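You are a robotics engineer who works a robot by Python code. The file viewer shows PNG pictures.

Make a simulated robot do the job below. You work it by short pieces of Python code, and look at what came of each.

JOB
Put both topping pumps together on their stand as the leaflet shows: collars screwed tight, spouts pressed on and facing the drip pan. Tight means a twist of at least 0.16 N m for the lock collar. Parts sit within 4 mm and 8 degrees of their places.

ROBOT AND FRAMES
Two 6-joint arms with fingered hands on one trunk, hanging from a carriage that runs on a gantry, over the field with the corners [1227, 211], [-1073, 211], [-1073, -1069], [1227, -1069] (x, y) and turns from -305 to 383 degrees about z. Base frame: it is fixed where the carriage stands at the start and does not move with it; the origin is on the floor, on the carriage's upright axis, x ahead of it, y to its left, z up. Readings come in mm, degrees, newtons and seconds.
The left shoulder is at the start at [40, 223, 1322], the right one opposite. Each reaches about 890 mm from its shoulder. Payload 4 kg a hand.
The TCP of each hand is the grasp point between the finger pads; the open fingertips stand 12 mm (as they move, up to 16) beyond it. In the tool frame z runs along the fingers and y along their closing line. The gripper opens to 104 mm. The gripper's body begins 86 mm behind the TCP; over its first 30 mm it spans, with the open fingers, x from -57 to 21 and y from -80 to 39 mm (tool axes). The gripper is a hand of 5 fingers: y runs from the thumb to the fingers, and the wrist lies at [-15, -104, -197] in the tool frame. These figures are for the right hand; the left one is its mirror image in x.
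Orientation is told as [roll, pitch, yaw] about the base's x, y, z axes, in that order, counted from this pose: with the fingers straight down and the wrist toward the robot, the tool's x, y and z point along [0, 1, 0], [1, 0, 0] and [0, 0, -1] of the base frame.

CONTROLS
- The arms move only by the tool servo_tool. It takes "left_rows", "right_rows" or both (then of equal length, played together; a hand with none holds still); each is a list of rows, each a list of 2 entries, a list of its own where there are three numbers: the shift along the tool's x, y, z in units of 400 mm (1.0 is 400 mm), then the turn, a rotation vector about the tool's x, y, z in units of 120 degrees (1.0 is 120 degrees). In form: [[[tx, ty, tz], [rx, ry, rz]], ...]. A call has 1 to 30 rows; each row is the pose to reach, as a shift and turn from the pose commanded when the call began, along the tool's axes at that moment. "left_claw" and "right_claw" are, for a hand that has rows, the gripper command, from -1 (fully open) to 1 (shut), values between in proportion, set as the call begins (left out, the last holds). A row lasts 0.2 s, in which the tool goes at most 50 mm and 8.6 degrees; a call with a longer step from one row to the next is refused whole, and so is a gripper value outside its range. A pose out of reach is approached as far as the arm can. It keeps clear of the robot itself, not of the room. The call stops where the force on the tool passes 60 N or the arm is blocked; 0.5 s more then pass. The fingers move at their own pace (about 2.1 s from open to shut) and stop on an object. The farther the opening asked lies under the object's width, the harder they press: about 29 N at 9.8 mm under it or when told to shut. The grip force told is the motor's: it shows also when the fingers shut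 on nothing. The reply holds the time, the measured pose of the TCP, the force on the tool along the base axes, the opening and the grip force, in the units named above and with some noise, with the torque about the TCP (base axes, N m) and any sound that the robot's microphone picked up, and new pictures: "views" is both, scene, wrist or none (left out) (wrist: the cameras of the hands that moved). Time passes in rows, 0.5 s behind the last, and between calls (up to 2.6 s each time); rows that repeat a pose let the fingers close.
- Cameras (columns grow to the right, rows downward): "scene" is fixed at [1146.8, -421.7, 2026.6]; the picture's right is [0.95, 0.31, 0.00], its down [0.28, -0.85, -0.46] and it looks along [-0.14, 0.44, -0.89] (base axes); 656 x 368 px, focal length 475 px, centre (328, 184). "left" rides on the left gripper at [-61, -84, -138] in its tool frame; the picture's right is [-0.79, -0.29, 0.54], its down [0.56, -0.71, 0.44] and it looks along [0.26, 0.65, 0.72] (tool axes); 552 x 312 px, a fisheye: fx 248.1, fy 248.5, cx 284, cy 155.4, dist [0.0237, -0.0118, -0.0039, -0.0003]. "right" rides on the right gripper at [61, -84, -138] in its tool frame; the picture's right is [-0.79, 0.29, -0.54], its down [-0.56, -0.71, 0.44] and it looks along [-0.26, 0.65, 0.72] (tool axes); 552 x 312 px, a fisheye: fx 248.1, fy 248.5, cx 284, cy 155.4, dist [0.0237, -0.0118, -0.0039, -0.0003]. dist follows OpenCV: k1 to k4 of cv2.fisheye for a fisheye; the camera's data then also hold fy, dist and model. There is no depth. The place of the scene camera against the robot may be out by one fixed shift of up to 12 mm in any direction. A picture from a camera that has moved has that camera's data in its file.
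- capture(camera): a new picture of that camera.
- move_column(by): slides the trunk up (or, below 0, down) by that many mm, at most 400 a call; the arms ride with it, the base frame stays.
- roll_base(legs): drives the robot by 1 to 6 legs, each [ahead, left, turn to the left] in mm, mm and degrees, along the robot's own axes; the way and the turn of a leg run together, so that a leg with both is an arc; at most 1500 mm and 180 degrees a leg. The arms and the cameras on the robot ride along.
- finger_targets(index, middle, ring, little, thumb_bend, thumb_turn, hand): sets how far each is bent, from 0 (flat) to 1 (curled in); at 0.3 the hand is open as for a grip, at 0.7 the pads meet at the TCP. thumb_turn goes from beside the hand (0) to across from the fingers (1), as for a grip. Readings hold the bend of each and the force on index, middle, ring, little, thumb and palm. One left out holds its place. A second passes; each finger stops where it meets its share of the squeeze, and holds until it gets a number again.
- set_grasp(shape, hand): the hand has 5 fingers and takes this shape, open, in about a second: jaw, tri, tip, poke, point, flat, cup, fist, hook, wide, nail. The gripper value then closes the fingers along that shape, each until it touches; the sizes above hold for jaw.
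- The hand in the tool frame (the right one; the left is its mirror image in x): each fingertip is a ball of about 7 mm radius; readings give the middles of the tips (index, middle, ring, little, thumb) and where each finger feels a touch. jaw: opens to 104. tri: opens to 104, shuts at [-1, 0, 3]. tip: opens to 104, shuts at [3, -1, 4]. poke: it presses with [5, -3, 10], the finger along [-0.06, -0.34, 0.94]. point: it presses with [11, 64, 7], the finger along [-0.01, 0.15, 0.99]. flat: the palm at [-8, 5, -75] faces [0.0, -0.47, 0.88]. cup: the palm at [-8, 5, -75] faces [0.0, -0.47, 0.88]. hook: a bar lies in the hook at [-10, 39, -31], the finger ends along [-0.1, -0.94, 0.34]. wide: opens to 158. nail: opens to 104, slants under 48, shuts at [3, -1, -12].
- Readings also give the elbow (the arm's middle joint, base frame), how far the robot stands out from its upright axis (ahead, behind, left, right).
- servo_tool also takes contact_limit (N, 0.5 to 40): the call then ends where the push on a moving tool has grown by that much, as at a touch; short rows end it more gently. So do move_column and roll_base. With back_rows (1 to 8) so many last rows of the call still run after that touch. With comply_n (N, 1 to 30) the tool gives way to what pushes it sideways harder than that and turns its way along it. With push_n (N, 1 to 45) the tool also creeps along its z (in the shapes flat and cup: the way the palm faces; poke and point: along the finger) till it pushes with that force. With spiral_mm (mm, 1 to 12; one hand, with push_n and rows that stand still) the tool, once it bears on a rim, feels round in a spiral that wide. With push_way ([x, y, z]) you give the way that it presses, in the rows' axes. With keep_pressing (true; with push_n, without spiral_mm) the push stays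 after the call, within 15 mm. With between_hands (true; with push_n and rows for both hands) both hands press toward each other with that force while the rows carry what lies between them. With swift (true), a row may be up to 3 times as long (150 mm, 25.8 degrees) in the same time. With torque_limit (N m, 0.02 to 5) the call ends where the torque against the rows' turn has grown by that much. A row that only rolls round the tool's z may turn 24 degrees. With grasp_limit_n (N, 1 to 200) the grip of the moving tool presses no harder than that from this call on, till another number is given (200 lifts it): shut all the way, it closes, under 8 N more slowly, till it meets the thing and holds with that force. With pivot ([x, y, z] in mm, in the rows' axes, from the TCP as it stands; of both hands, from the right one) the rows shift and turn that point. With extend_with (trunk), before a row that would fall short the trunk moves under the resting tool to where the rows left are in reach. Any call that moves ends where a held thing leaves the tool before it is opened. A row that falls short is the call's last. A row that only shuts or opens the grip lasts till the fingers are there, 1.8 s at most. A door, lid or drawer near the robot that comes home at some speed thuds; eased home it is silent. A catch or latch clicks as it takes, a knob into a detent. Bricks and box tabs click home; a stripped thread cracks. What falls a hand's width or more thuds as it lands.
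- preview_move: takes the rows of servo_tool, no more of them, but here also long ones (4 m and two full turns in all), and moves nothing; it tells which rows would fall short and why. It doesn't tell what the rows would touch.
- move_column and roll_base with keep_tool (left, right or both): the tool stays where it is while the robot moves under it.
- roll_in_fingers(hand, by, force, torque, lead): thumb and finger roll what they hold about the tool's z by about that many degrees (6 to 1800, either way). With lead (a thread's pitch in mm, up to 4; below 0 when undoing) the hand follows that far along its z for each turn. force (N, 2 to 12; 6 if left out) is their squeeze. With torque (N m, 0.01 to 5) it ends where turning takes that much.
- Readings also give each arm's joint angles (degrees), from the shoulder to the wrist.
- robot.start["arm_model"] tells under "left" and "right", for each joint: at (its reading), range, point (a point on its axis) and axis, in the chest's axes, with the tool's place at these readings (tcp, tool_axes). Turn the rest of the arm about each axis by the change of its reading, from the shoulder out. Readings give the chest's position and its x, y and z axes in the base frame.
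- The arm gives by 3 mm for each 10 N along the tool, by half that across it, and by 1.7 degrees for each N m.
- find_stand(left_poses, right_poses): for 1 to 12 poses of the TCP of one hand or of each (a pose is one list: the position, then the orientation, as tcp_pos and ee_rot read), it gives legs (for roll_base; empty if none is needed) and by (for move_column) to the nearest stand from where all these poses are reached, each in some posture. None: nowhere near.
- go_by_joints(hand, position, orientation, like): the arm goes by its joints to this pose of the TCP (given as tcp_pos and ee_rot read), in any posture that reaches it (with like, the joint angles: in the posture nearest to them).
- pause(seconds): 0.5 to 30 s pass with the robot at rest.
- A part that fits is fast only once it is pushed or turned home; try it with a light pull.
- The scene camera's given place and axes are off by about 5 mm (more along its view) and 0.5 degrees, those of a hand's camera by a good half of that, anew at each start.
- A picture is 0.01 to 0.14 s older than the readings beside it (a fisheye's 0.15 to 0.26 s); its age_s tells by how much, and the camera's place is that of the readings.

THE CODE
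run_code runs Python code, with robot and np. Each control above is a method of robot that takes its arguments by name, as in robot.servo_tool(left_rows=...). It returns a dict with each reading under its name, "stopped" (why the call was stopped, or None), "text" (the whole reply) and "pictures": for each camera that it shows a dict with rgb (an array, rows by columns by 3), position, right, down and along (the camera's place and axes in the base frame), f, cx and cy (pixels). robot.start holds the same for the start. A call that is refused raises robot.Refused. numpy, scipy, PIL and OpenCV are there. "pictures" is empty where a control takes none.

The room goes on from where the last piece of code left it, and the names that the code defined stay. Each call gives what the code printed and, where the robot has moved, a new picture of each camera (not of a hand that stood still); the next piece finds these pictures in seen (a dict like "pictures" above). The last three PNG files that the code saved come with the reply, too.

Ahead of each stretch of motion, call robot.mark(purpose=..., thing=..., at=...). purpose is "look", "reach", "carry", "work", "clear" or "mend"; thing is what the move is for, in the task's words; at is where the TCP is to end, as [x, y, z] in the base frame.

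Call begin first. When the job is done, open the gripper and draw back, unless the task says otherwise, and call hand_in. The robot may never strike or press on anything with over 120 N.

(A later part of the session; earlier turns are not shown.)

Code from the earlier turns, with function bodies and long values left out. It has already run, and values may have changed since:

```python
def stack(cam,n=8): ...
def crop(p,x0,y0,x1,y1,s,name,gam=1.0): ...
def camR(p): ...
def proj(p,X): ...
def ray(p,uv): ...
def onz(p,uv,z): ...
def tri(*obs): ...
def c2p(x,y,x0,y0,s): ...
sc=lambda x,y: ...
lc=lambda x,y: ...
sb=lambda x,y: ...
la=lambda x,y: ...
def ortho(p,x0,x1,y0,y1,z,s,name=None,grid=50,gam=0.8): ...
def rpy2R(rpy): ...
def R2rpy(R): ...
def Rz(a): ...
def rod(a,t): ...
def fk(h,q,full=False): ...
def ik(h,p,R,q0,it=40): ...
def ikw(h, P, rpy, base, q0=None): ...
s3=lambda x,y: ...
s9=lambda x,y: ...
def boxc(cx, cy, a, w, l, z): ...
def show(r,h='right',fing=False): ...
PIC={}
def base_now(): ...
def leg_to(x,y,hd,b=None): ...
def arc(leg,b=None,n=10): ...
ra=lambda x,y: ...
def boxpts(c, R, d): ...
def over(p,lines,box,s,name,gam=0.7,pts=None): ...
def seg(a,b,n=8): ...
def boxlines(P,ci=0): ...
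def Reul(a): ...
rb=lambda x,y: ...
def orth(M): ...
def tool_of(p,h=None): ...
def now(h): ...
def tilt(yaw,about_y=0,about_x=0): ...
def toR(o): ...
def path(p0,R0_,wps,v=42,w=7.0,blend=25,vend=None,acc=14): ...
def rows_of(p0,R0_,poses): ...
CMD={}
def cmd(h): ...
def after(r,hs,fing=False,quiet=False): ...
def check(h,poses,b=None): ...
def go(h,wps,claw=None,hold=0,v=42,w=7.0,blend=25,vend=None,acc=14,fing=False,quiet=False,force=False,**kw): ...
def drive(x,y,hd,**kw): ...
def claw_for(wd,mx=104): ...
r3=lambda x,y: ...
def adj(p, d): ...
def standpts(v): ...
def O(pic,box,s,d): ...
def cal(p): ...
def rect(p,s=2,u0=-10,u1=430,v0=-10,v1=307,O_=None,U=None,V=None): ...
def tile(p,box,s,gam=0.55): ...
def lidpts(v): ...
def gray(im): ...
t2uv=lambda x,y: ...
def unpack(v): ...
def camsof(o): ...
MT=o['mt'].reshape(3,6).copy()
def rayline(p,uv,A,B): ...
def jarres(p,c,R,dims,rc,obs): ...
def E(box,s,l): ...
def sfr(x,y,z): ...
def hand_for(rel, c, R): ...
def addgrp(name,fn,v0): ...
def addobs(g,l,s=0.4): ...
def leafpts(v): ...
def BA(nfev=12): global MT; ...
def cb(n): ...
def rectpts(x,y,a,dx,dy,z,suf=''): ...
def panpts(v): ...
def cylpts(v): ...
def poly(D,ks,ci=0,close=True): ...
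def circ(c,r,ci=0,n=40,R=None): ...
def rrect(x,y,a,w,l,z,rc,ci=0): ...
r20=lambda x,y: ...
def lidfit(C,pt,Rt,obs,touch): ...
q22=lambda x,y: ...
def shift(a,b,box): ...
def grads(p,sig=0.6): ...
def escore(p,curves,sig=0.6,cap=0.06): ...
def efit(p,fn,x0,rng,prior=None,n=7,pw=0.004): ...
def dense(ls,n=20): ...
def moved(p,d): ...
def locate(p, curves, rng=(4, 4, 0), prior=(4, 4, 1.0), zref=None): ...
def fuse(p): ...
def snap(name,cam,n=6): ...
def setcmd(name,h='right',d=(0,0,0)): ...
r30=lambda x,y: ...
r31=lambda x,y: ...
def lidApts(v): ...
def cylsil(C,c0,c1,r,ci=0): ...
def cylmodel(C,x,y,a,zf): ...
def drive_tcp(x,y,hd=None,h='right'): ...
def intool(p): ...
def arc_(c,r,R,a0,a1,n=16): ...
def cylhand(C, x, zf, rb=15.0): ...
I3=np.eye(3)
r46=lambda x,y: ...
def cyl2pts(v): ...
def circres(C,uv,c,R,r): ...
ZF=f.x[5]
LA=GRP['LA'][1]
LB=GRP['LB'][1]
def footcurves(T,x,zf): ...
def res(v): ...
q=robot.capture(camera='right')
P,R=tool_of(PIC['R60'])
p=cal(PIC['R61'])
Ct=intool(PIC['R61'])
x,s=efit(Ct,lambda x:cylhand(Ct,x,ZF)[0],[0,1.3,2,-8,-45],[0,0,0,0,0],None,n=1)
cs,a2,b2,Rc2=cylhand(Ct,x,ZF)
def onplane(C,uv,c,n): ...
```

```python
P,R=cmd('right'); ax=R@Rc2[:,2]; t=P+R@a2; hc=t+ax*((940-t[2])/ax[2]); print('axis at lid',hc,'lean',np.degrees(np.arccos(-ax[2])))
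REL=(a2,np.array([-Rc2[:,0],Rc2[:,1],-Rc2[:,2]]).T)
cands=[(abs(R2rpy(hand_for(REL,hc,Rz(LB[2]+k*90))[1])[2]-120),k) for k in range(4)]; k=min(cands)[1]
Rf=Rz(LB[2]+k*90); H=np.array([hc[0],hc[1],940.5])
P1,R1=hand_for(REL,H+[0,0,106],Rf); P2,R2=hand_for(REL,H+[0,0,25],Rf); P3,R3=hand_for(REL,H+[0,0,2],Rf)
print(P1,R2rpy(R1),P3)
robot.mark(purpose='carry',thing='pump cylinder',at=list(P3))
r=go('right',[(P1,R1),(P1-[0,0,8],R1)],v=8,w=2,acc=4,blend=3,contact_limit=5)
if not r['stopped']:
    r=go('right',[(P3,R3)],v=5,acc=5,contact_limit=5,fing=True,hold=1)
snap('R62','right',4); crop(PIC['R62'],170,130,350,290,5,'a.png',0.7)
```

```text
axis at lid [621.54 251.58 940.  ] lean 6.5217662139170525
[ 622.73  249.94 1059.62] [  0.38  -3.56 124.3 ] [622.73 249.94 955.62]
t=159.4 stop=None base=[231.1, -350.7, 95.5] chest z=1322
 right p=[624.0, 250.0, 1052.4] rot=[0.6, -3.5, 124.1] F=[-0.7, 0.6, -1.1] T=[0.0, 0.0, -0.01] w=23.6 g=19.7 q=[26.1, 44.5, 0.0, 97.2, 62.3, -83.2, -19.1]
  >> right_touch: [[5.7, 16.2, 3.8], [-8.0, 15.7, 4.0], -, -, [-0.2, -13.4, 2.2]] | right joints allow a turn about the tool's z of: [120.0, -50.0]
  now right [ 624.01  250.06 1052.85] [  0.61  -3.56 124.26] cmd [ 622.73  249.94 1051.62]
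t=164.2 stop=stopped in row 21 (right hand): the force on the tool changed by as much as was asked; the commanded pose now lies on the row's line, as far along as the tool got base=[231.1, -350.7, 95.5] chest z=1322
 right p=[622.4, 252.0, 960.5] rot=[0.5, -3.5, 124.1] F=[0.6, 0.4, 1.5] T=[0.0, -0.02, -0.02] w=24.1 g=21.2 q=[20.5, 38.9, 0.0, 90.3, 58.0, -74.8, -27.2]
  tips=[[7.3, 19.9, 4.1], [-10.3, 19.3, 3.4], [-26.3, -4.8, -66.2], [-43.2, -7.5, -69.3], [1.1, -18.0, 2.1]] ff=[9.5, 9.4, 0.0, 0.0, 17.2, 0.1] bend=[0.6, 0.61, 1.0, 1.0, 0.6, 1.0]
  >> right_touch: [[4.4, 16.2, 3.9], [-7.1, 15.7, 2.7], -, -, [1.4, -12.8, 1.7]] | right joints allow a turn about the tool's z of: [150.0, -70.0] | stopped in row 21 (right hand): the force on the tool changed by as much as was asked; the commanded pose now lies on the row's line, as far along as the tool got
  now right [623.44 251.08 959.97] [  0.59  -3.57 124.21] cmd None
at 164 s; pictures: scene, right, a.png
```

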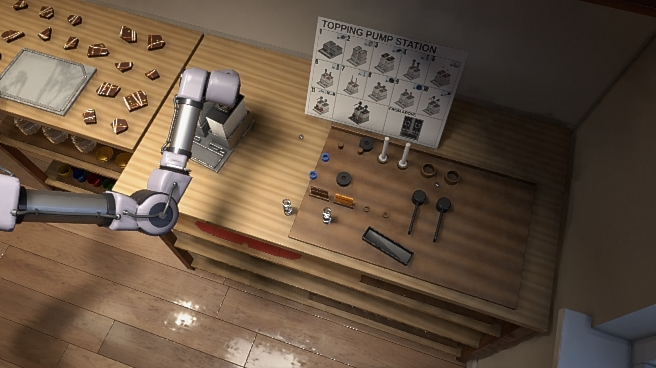

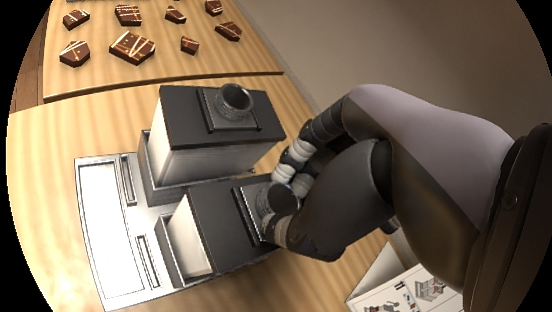

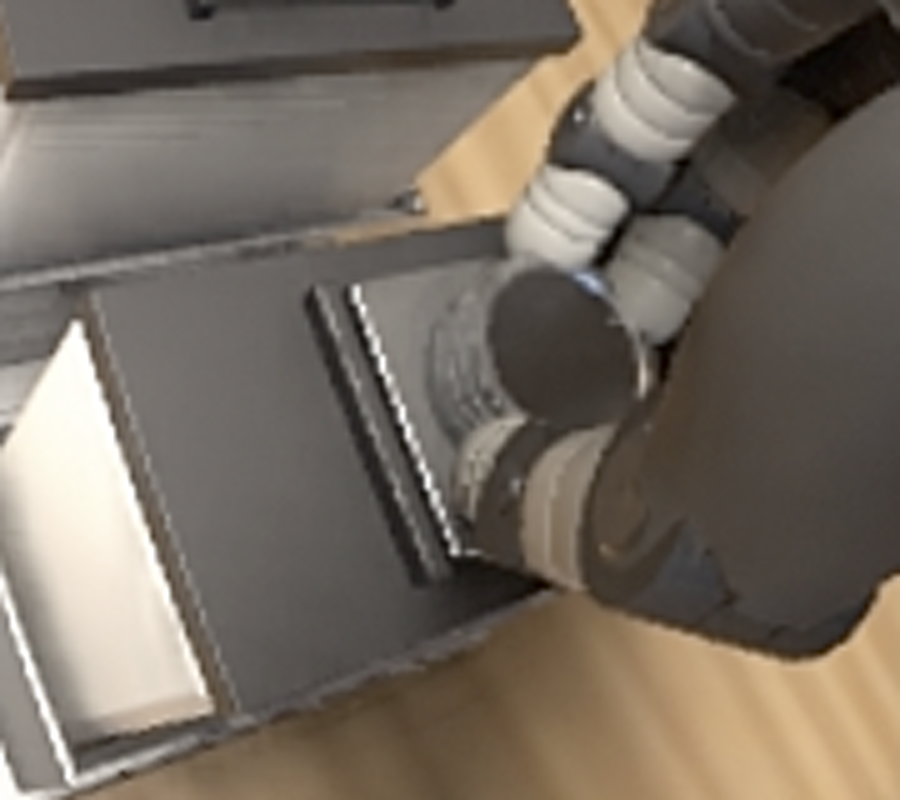

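```python
print(robot.start['arm_model']['right'])
snap('S62','scene',8); crop(PIC['S62'],270,110,480,270,5,'a.png',0.7)
print(sorted(PIC.keys()))
```

```text
{'at': [30.0, 27.17, 0.0, 96.84, 26.93, -89.1, 3.09], 'range': [[-66.0, 170.0], [-23.0, 147.0], [0.0, 0.0], [2.0, 144.0], [-164.0, 164.0], [-115.0, 115.0], [-172.0, 172.0]], 'point': [[40.0, -152.3, 0.0], [40.0, -223.0, 0.0], [85.9, -270.1, -79.5], [219.3, -380.1, -250.0], [315.5, -388.5, -213.2], [487.7, -439.5, -87.6], [520.8, -439.6, -131.5]], 'axis': [[0.0, -1.0, 0.0], [-0.866, 0.0, -0.5], [0.0, 0.0, 0.0], [-0.2283, -0.8897, 0.3954], [0.8069, 0.0544, 0.5882], [0.0432, -0.9985, 0.0331], [0.6017, -0.0004, -0.7987]], 'slides': [False, False, False, False, False, False, False], 'tcp': [592.1, -424.6, -284.8], 'tool_axes': [[-0.0001, 1.0, -0.0006], [1.0, 0.0001, -0.0001], [-0.0001, -0.0006, -1.0]]}
['L0', 'L1', 'L10', 'L16', 'L2', 'L50', 'R1', 'R10', 'R11', 'R12', 'R13', 'R14', 'R15', 'R16', 'R17', 'R18', 'R19', 'R2', 'R20', 'R21', 'R22', 'R23', 'R24', 'R25', 'R26', 'R27', 'R28', 'R29', 'R3', 'R30', 'R31', 'R32', 'R33', 'R34', 'R35', 'R36', 'R37', 'R38', 'R39', 'R4', 'R40', 'R41', 'R42', 'R43', 'R44', 'R45', 'R46', 'R47', 'R48', 'R49', 'R5', 'R50', 'R51', 'R52', 'R53', 'R54', 'R55', 'R56', 'R57', 'R58', 'R59', 'R6', 'R60', 'R61', 'R62', 'R7', 'R8', 'R9', 'S0', 'S16', 'S2', 'S22', 'S23', 'S24', 'S34', 'S57', 'S6', 'S62']
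at 164 s; pictures: a.png
```

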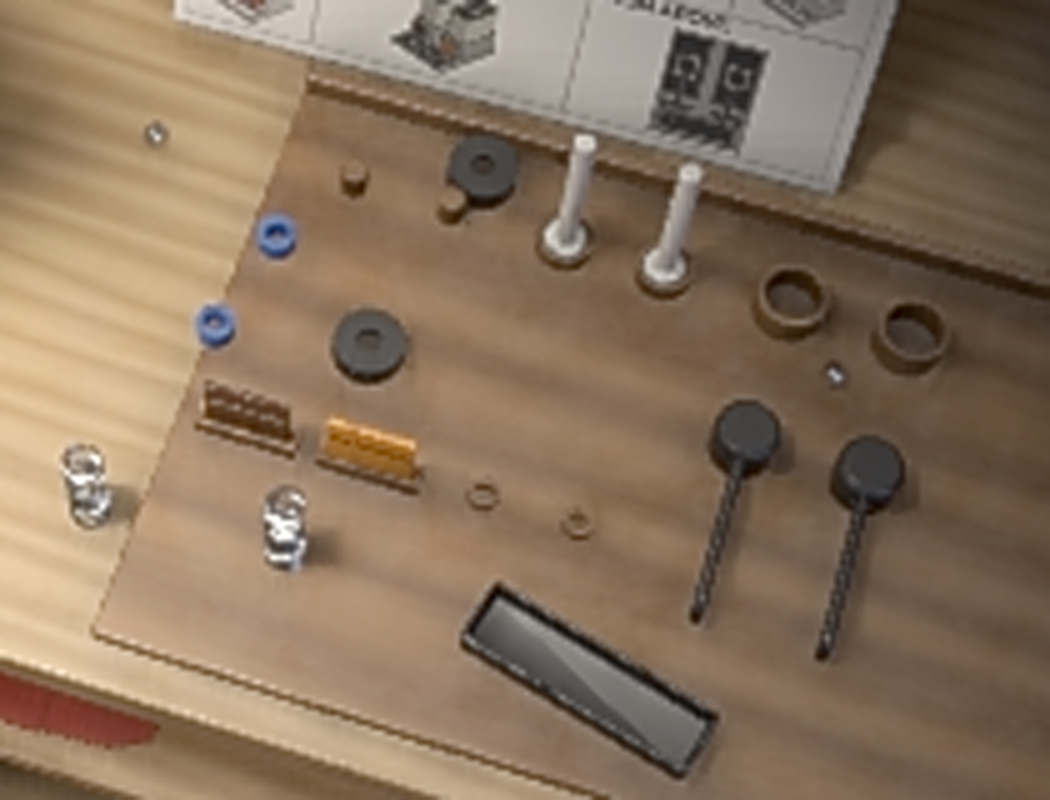

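```python
S=cal(PIC['S62']); print(MT)
cp=lambda x,y:c2p(x,y,270,110,5)
for n,xy,z in [('ball1',(155,133),809),('ball2',(835,373),821),('blue1',(278,233),828),('blue2',(215,322),828),('lock1',(483,163),833),('lock2',(369,340),833),('pl1',(585,143),945),('pl1b',(566,243),825),('pl2',(690,173),945),('pl2b',(664,272),825),('sp1top',(84,462),860),('sp1bot',(92,508),803),('sp2top',(287,503),872),('sp2bot',(285,552),815),('head1',(746,430),850),('head2',(869,467),850),('ring1',(792,293),830),('ring2',(911,330),830)]:
    print(n,onz(S,cp(*xy),z))
b=base_now(); print(b)
for base in [b,(300,-300,90,1322),(380,-280,90,1322),(350,-250,90,1322),(420,-250,95,1322),(300,-280,80,1322)]:
    o=[]
    for P in [(822,302,807),(534,267,975),(622,251,975)]:
        for yaw in (90,120):
            q,e,m,pts=ikw('right',P,[0,0,yaw],base); o.append('%4.0f/%3.0f'%(e,m))
    print(np.round(base),o)
```

```text
[[-0.42  2.67  1.02 -0.   -0.03 -0.05]
 [-2.9  -0.33 -3.09  0.16  0.21 -0.13]
 [ 4.51 -3.04 -0.71 -0.2  -0.11 -0.43]]
ball1 [824.18 301.72 809.  ]
ball2 [1251.16  265.61  821.  ]
blue1 [921.2  248.27 828.  ]
blue2 [905.82 180.73 828.  ]
lock1 [1021.93  329.57  833.  ]
lock2 [993.83 195.14 833.  ]
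pl1 [1082.54  289.21  945.  ]
pl1b [1082.72  297.14  825.  ]
pl2 [1140.88  288.76  945.  ]
pl2b [1142.02  296.47  825.  ]
sp1top [873.52  60.89 860.  ]
sp1bot [874.41  58.98 803.  ]
sp2top [987.28  67.8  872.  ]
sp2bot [987.6   63.35 815.  ]
head1 [1209.94  199.01  850.  ]
head2 [1278.96  198.49  850.  ]
ring1 [1215.57  303.49  830.  ]
ring2 [1285.65  301.47  830.  ]
[ 234.7  -350.8    95.71 1321.6 ]
[ 235. -351.   96. 1322.] ['  52/ 12', ' 164/ 15', '   0/ 30', '   0/ 29', '   0/ 35', '   0/ 35']
[ 300 -300   90 1322] ['   0/ 46', '  26/ 18', '   0/ 16', '   0/ 21', '   0/ 26', '   0/ 25']
[ 380 -280   90 1322] ['   0/ 44', '   0/ 49', '   2/  0', '   0/ 10', '   0/ 17', '   0/ 19']
[ 350 -250   90 1322] ['   0/ 49', '   0/ 51', '   0/  3', '   0/ 15', '   0/ 21', '   0/ 20']
[ 420 -250   95 1322] ['   0/ 48', '   0/ 54', '  66/  0', '   0/  7', '   0/ 14', '   0/ 17']
[ 300 -280   80 1322] ['   0/ 35', '  35/ 13', '   0/  2', '   0/ 12', '   0/ 18', '   0/ 19']
at 164 s; pictures: none, as the robot has not moved
```

```python
P,R=tool_of(PIC['R62']); CMD['right']=(P.copy(),R.copy())
robot.mark(purpose='clear',thing='pump cylinder',at=list(P+[0,0,50]))
r=go('right',[],claw=claw_for(44),hold=2,quiet=True)
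r=go('right',[(P+[0,0,22],R),(P+[8,0,50],[0,0,118])],v=25,hold=1,fing=True)
snap('R63','right',4)
robot.mark(purpose='reach',thing='ball',at=[824,302,815])
r=drive(335,-280,90)
r=go('right',[((824,300,885),[0,0,110])],claw=claw_for(30),hold=1,fing=True)
snap('R64','right',4)
crop(PIC['R63'],150,70,350,290,4,'a.png',0.7); crop(PIC['R64'],150,130,350,312,5,'b.png',0.8)
```

```text
t=167.1 stop=None base=[231.1, -350.7, 95.5] chest z=1322
 right p=[631.4, 251.6, 1010.4] rot=[-0.1, -0.4, 117.9] F=[-0.4, -0.8, 1.2] T=[0.02, 0.04, 0.01] w=44.6 g=0.1 q=[23.8, 40.3, 0.0, 95.2, 53.1, -81.9, -16.5]
  tips=[[8.1, 29.2, 3.7], [-10.5, 29.0, 3.8], [-25.5, -8.0, -55.1], [-42.1, -10.0, -62.2], [-0.4, -30.0, 3.7]] ff=[0.0, 0.0, 0.0, 0.0, 0.0, 0.1] bend=[0.53, 0.53, 0.95, 0.96, 0.53, 1.0]
  >> right joints allow a turn about the tool's z of: [130.0, -60.0]
  now right [ 630.66  250.98 1009.8 ] [ -0.05  -0.38 118.12] cmd [ 630.92  251.54 1010.24]
t=168.8 stop=None base=[332.7, -281.1, 90.1] chest z=1322
 right p=[789.7, 278.4, 1009.4] rot=[0.0, -0.4, 112.1] F=[0.0, -0.2, -0.1] T=[0.05, 0.01, 0.0] w=44.6 g=0.0 q=[23.7, 40.3, 0.0, 95.2, 53.1, -81.9, -16.6]
t=170.5 stop=None base=[333.0, -280.9, 90.1] chest z=1322
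 right p=[825.9, 300.4, 884.1] rot=[0.0, -0.1, 110.2] F=[-0.2, -0.7, 0.6] T=[0.02, 0.03, 0.0] w=28.9 g=0.1 q=[26.5, 32.8, 0.0, 70.3, 49.0, -67.8, -33.2]
  tips=[[7.5, 22.3, 4.2], [-10.5, 22.1, 4.8], [-25.5, -8.0, -55.1], [-42.3, -10.3, -60.6], [-0.6, -22.9, 3.0]] ff=[0.0, 0.0, 0.1, 0.0, 0.0, 0.1] bend=[0.58, 0.58, 0.95, 0.96, 0.59, 1.0]
  >> right joints allow a turn about the tool's z of: [140.0, -30.0]
  now right [826.16 301.24 884.92] [  0.06  -0.19 110.19] cmd [824. 300. 885.]
at 171 s; pictures: scene, right, left, a.png, b.png
```

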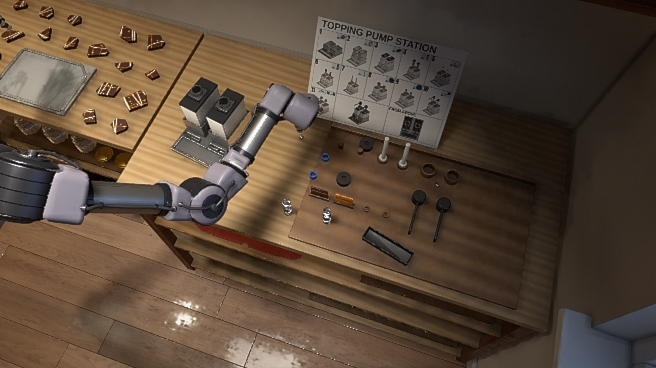

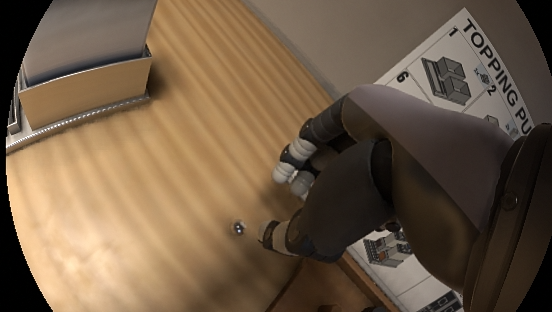

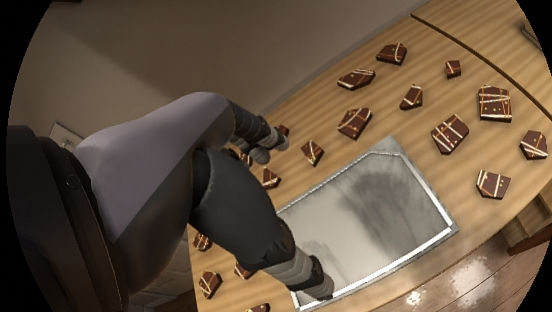

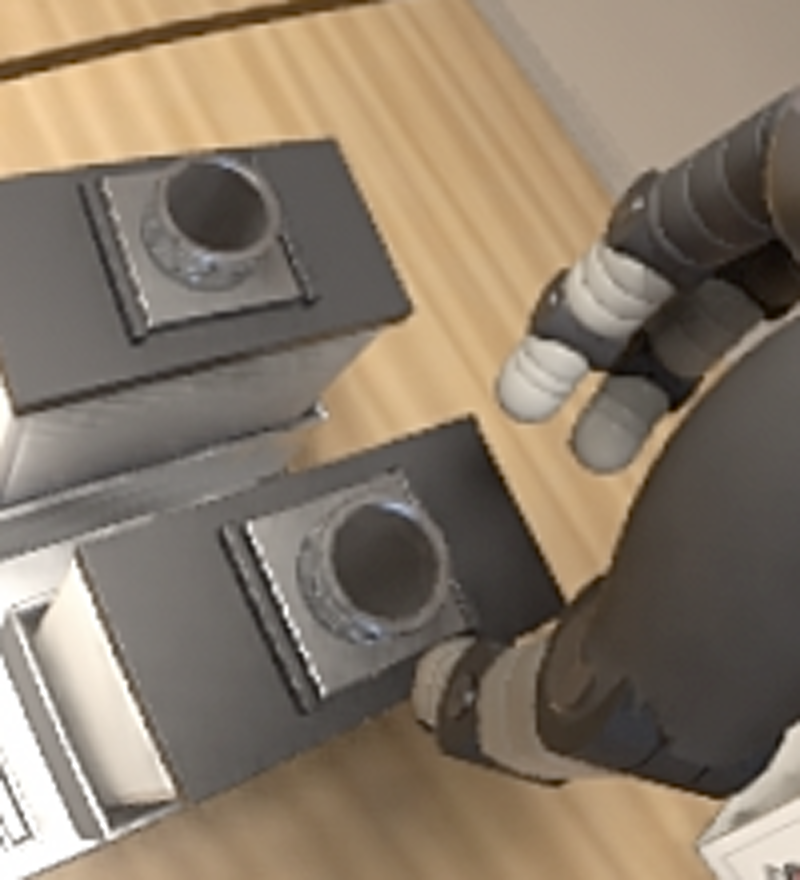

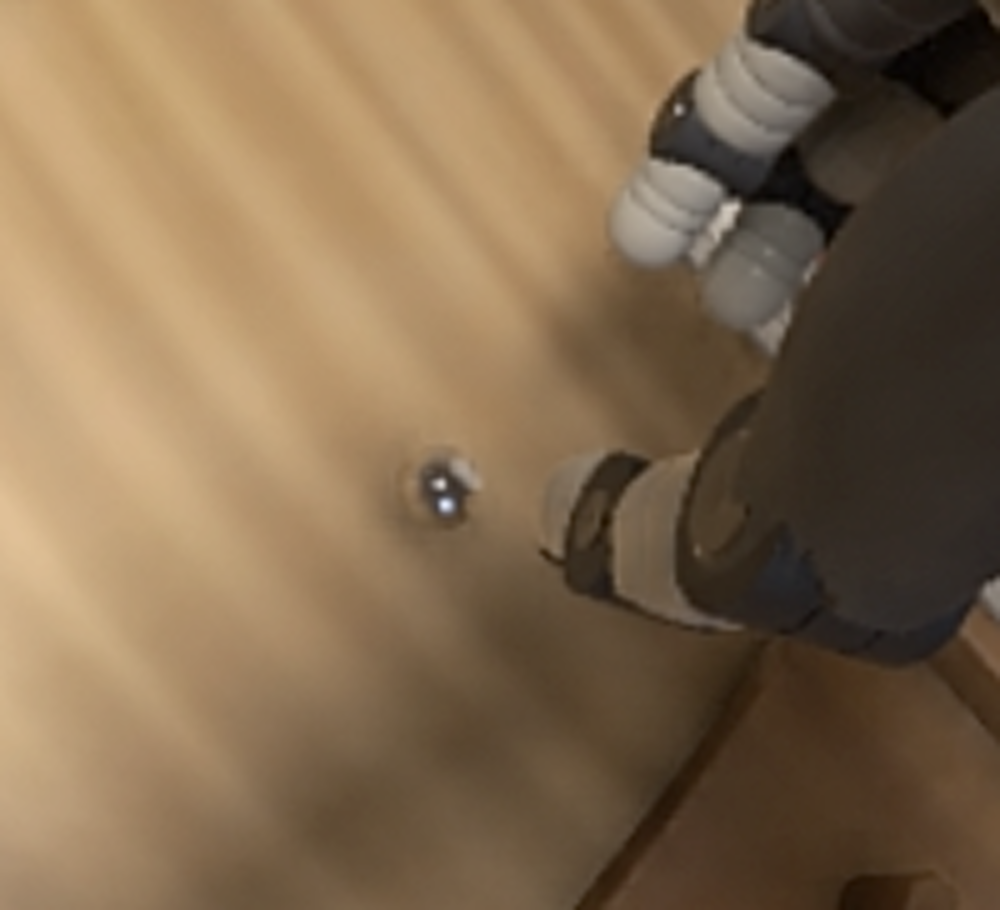

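```python
p=cal(PIC['R64']); crop(p,222,212,256,244,26,'a.png',0.8)
X=onz(p,c2p(442,490,150,130,5),810); print(X,np.linalg.norm(X-p['position']),tool_of(PIC['R64'])[0])
print(tri((p,c2p(442,490,150,130,5)),(S,cp(155,133))))
q=cal(PIC['R63'])
for c0 in [(534.1,266.4),(622,251)]:
    x,s=efit(q,lambda x:[circ([x[0],x[1],960],12.6)[0][0]],c0,[3,3],None); print(x,s)
over(q,circ([x[0],x[1],960],12.6)+circ([x[0],x[1],960],15.3,1)+circ([x[0],x[1],946],15.3,2),(210,180,280,250),12,'b.png',0.7)
```

```text
[827.46 299.39 810.  ] 234.54089449517272 [826.03 300.82 884.51]
(array([826.52, 296.02, 817.96]), [0.3700006707812541, 0.3700006707814176])
[533.28 266.73] 0.59685877647348
[622.8  254.03] 0.5946633653479869
at 171 s; pictures: a.png, b.png
```

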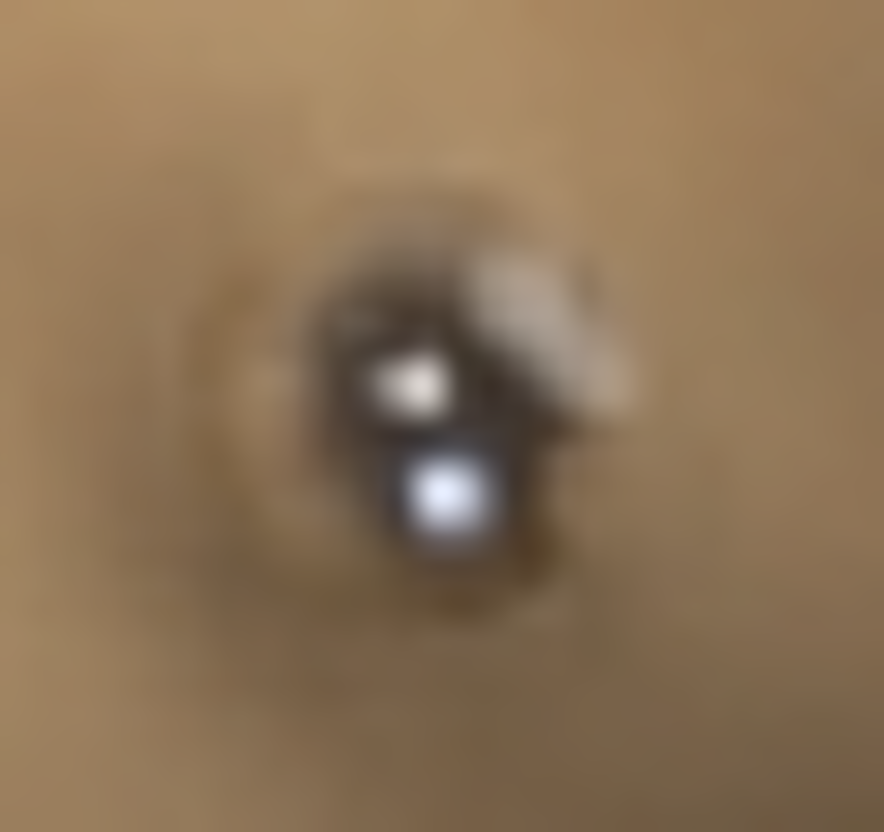

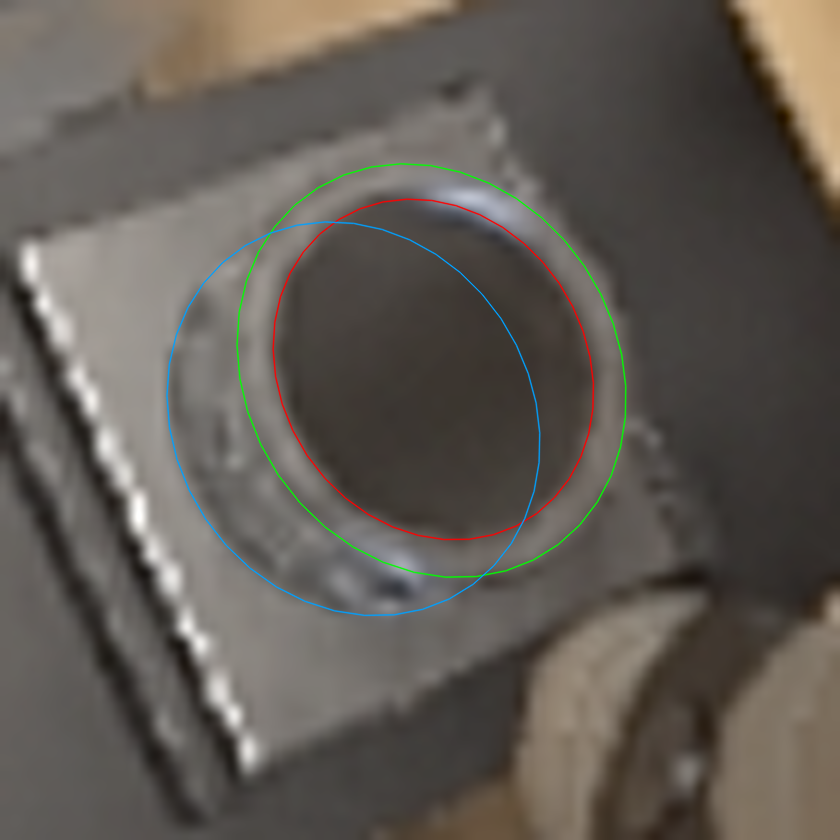

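```python
ortho(q,495,665,195,325,945.5,6.5,'a.png',10,0.6)
S63=snap('S63','scene',8); crop(S63,170,70,250,150,11,'b.png',0.6)
crop(q,200,175,290,260,11,'c.png',0.6)
```

```text
at 171 s; pictures: a.png, b.png, c.png
```

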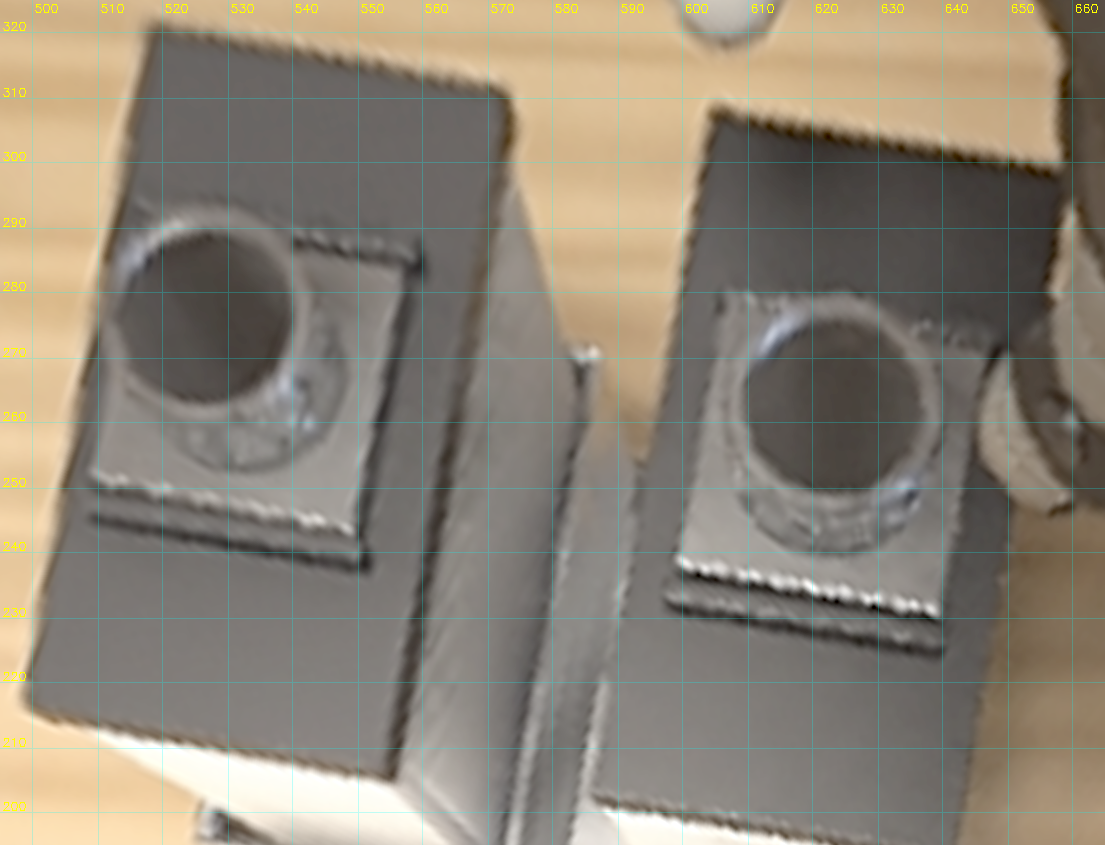

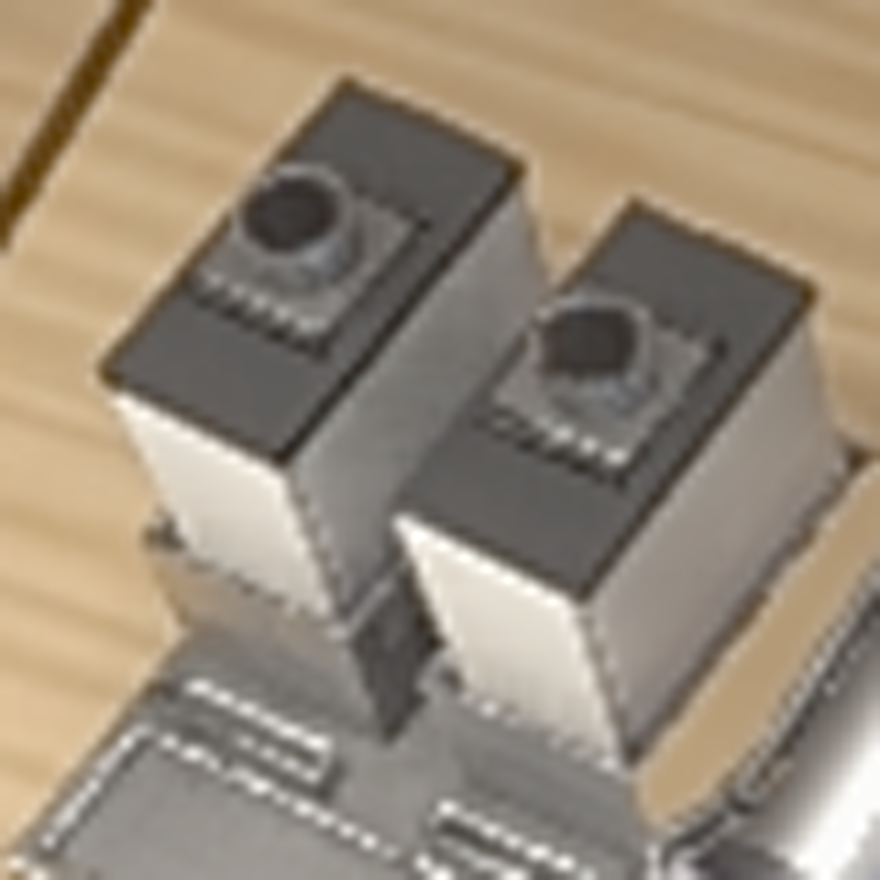

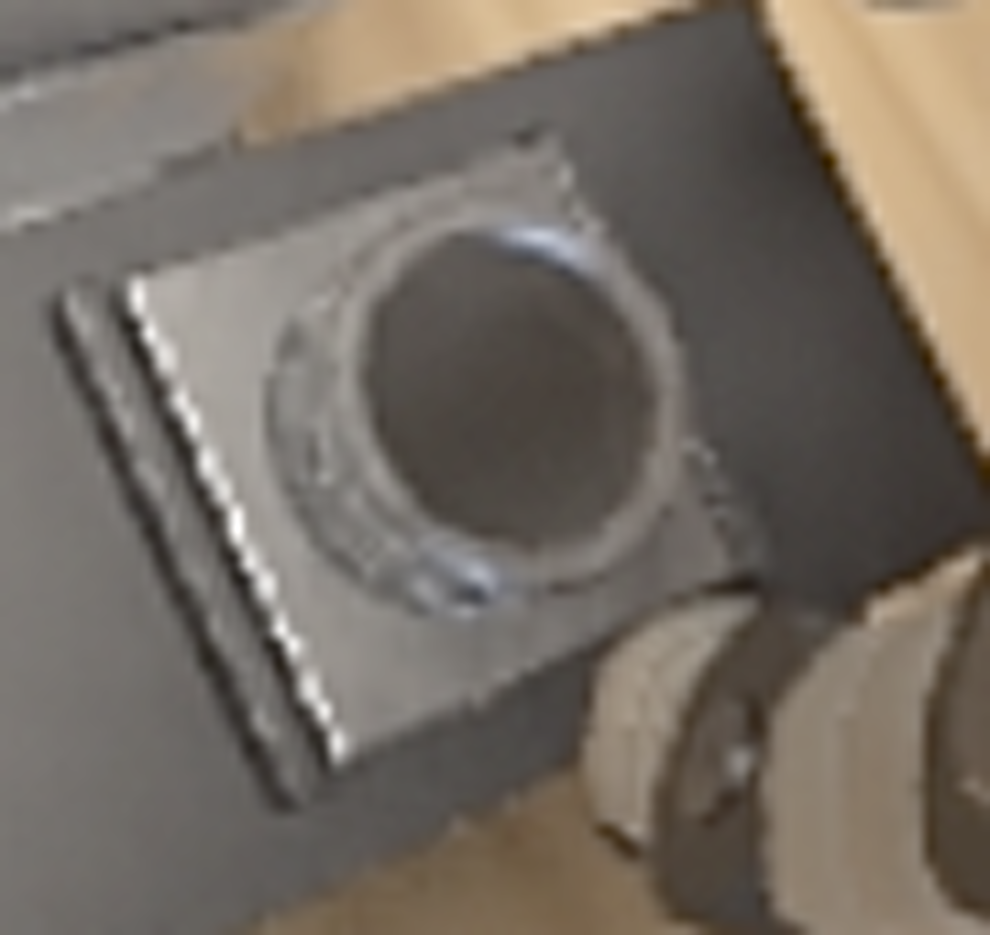

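```python
def off(name,h='right'):
    # commanded frame minus picture frame at this stop
    return cmd(h)[0]-tool_of(PIC[name])[0]
B1=onz(p,c2p(412,400,222,212,26),811); o=off('R64'); print(B1,o)
R=tilt(110,0,0); 
Pg=B1+o-R@np.array([-1.2,1.0,3.5]); print(Pg)
robot.mark(purpose='reach',thing='ball',at=list(Pg))
r=go('right',[(Pg+[0,0,30],R),(Pg+[0,0,7],R)],v=25,vend=6,quiet=True)
r=go('right',[(Pg+[0,0,-4],R)],v=2.5,acc=2.5,contact_limit=2,fing=True)
snap('R65','right',4); crop(PIC['R65'],220,150,340,260,8,'a.png',0.7)
```

```text
[826.46 298.9  811.  ] [-2.03 -0.82  0.49]
[823.65 296.73 814.99]
t=173.7 stop=stopped in row 5 (right hand): the force on the tool changed by as much as was asked; the commanded pose now lies on the row's line, as far along as the tool got base=[333.0, -280.9, 90.1] chest z=1322
 right p=[824.8, 296.8, 811.4] rot=[0.0, -0.1, 110.2] F=[-0.2, -0.7, 0.1] T=[0.04, -0.01, 0.0] w=29.4 g=0.0 q=[28.1, 29.1, 0.0, 56.8, 49.6, -59.2, -42.8]
  tips=[[7.5, 22.3, 4.2], [-10.5, 22.1, 4.8], [-25.5, -8.0, -55.1], [-42.3, -10.3, -60.6], [-0.6, -22.9, 3.0]] ff=[0.2, 0.1, 0.1, 0.0, 0.3, 0.0] bend=[0.58, 0.58, 0.95, 0.96, 0.59, 1.0]
  >> right joints allow a turn about the tool's z of: [120.0, -20.0] | stopped in row 5 (right hand): the force on the tool changed by as much as was asked; the commanded pose now lies on the row's line, as far along as the tool got
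  now right [825.6  296.77 812.71] [ -0.02  -0.13 110.18] cmd None
at 174 s; pictures: scene, right, a.png
```

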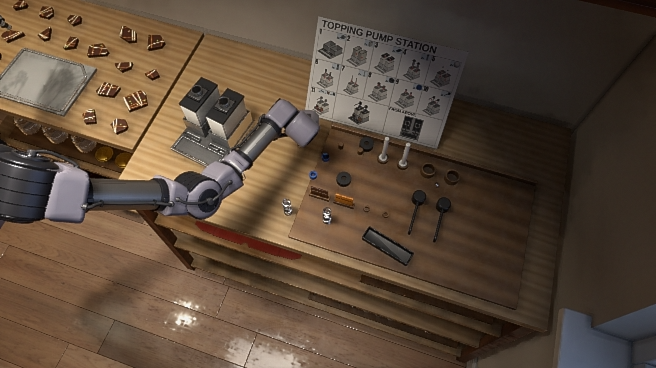

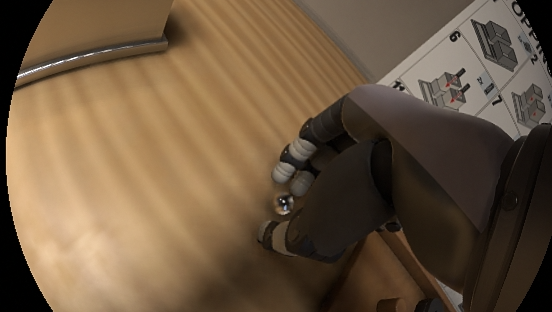

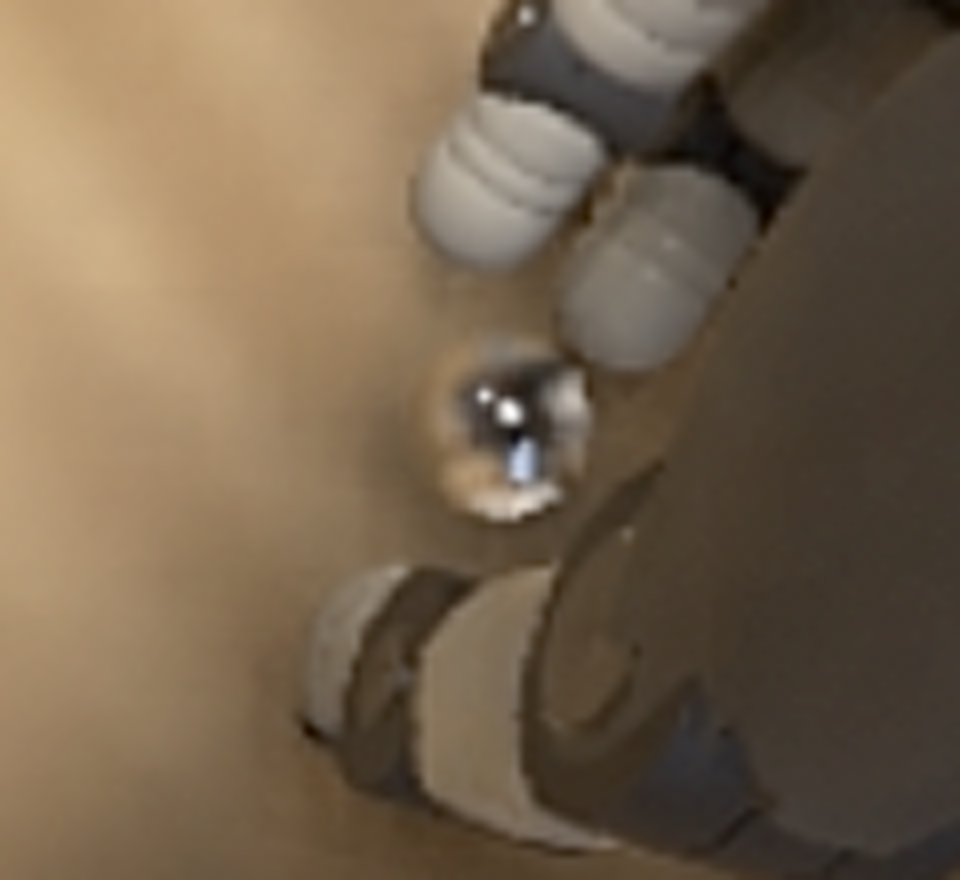

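```python
p65=cal(PIC['R65']); uv=c2p(503,428,220,150,8)
X,e=tri((p65,uv),(p,c2p(412,400,222,212,26))); P,R=tool_of(PIC['R65']); print(X,e,R.T@(X-P), R.T@(onz(p65,uv,P[2]-11.8+8)-P))
CMD['right']=(P.copy(),R.copy())
robot.mark(purpose='reach',thing='ball',at=list(P))
r=go('right',[(P+[0,0,0.4],R)],claw=1,hold=5,grasp_limit_n=6,fing=True)
snap('R66','right',2); crop(PIC['R66'],220,150,340,260,8,'a.png',0.7)
```

```text
[826.78 299.78 809.1 ] [0.08003100559085458, 0.08003100559071878] [-2.51  2.26  2.96] [-2.96  2.74  3.81]
t=175.4 stop=None base=[333.0, -280.9, 90.1] chest z=1322
 right p=[824.7, 296.5, 812.6] rot=[-0.1, -0.2, 110.2] F=[-0.2, 0.2, 1.8] T=[0.07, -0.02, -0.02] w=4.2 g=5.8 q=[27.8, 29.1, 0.0, 57.5, 49.5, -59.3, -42.3]
  tips=[[6.5, 8.1, 4.2], [-10.6, 10.5, 5.2], [-26.4, -7.3, -60.4], [-42.5, -9.6, -65.4], [-0.3, -13.7, 3.6]] ff=[3.2, 3.5, 0.1, 0.0, 6.4, 0.0] bend=[0.68, 0.67, 0.99, 0.99, 0.66, 1.0]
  >> left_mean force: [0.0, -0.07, -0.15] | right_mean force: [-0.28, -0.28, 0.63] | right_touch: [[2.6, 5.1, 6.1], [-6.8, 6.4, 5.1], -, -, [-1.3, -8.8, 3.5]] | right joints allow a turn about the tool's z of: [120.0, -20.0]
  now right [823.11 296.26 814.59] [  0.01  -0.13 110.2 ] cmd [825.2  296.78 812.46]
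at 175 s; pictures: scene, right, a.png
```

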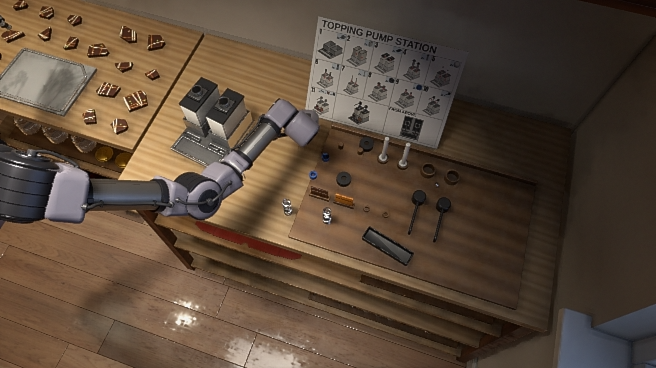

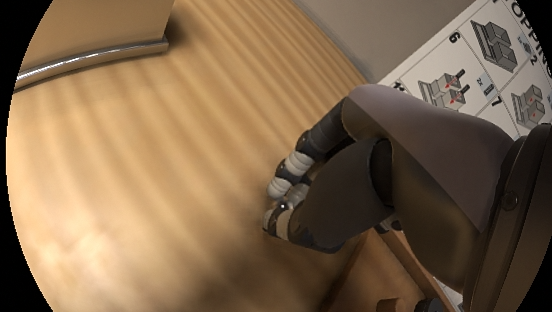

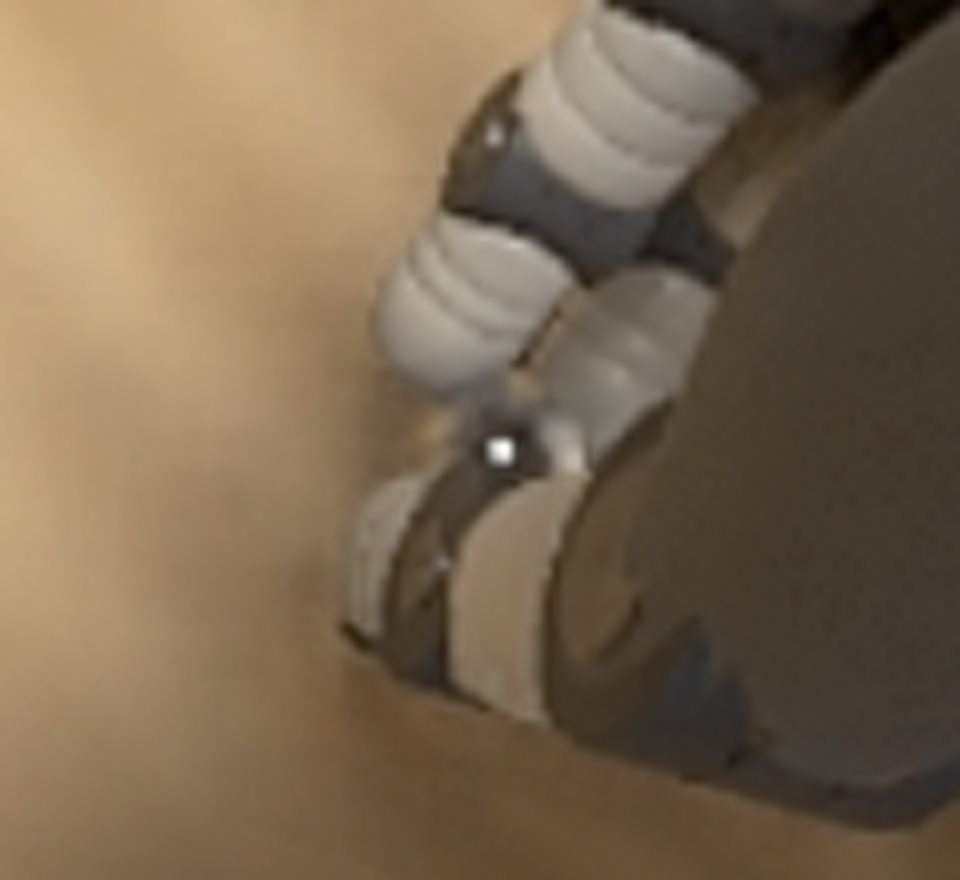

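```python
CA=np.array([533.6,266.5,960.]); CB=np.array([622.8,253.5,960.])
bt=np.array([-2.2,-1.0,4.5]); R=tilt(120)
P0=cmd('right')[0]; Pd=CA+[0,0,9.5]-R@bt
robot.mark(purpose='carry',thing='ball',at=list(Pd))
r=go('right',[(P0+[0,0,40],None),((770,290,965),[0,0,113]),((690,275,1005),[0,0,116]),(Pd+[25,0,28],R),(Pd+[0,0,12],R)],hold=1,fing=True,vend=6)
snap('R67','right',4); q=cal(PIC['R67'])
x,s=efit(q,lambda x:[arc_(np.array([x[0],x[1],960]),12.6,I3,120,330,30)],CA[:2],[4,4],None); print(x,s)
P,R_=tool_of(PIC['R67']); print(P+R_@bt)
over(q,circ([x[0],x[1],960],12.6)+circ([x[0],x[1],960],15.3,1),(220,150,340,260),8,'a.png',0.7)
```

```text
t=178.7 stop=None base=[333.0, -280.9, 90.1] chest z=1322
 right p=[530.5, 266.8, 984.4] rot=[0.1, 0.2, 119.6] F=[-0.6, 0.3, 0.1] T=[-0.02, 0.02, -0.02] w=4.4 g=6.3 q=[23.0, -4.8, 0.0, 108.0, 12.8, -98.0, -23.7]
  tips=[[6.5, 8.1, 4.2], [-10.6, 10.5, 5.2], [-27.2, -3.5, -66.2], [-42.7, -6.1, -71.4], [-0.3, -13.7, 3.6]] ff=[3.5, 3.4, 0.0, 0.0, 5.8, 0.0] bend=[0.68, 0.67, 1.0, 1.0, 0.66, 1.0]
  >> right_touch: [[2.9, 5.0, 4.7], [-6.5, 5.3, 5.4], -, -, [-0.2, -8.6, 4.0]] | right joints allow a turn about the tool's z of: [20.0, -50.0]
  now right [530.6  266.8  984.95] [  0.09   0.24 119.84] cmd [531.19 266.27 986.  ]
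[533.64 265.32] 0.5108748848764078
[532.96 267.01 980.18]
at 179 s; pictures: scene, right, a.png
```

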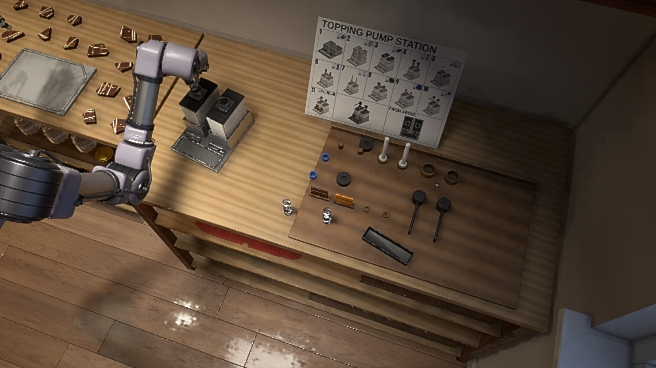

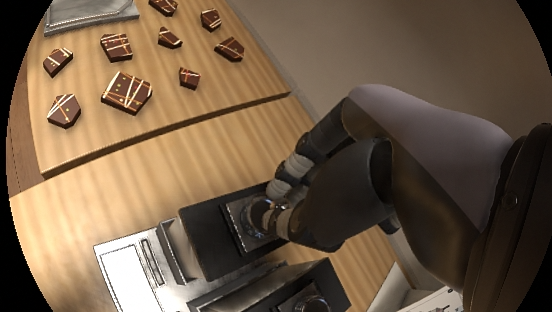

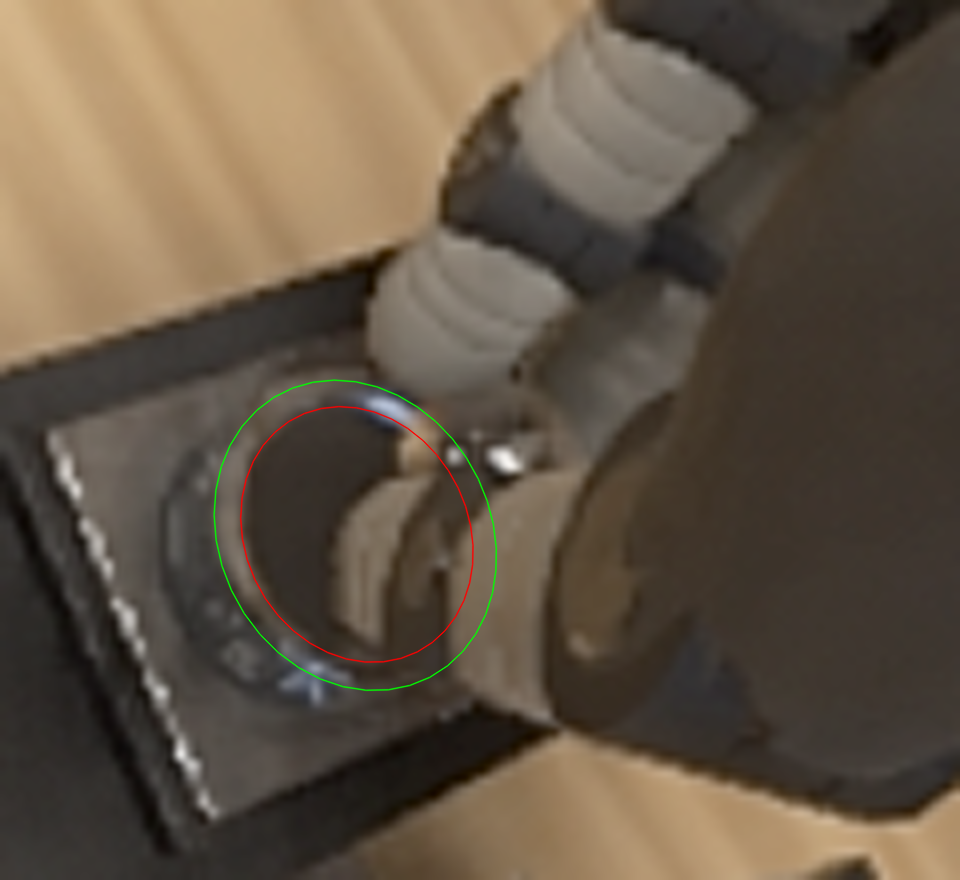

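```python
P=cmd('right')[0]+[0.6,-1.3,-11]
robot.mark(purpose='carry',thing='ball',at=list(P))
r=go('right',[(P,None)],v=5,acc=5,contact_limit=3,quiet=True); print(r['stopped'])
r=go('right',[],claw=claw_for(20),hold=3,fing=True)
snap('R68','right',2); crop(PIC['R68'],220,150,340,260,8,'a.png',0.6)
```

```text
None
t=181.7 stop=None base=[333.0, -280.9, 90.1] chest z=1322
 right p=[530.6, 267.5, 973.4] rot=[0.1, 0.2, 119.6] F=[0.3, -0.4, 0.3] T=[-0.03, 0.03, 0.04] w=20.6 g=0.2 q=[22.0, -4.7, 0.0, 107.1, 12.8, -96.3, -24.1]
  tips=[[7.0, 17.1, 4.1], [-9.5, 17.4, 3.9], [-25.4, -7.3, -56.0], [-43.0, -9.9, -62.2], [0.6, -17.9, 2.9]] ff=[0.1, 0.0, 0.0, 0.0, 0.0, 0.0] bend=[0.62, 0.62, 0.95, 0.96, 0.62, 1.0]
  >> left_mean force: [-0.01, 0.14, -0.11] | right_mean force: [0.39, -0.17, 0.02] | right joints allow a turn about the tool's z of: [20.0, -50.0] | heard: thud
  now right [529.37 266.23 973.86] [  0.03   0.21 119.79] cmd [531.79 264.97 975.  ]
at 182 s; pictures: scene, right, a.png
```

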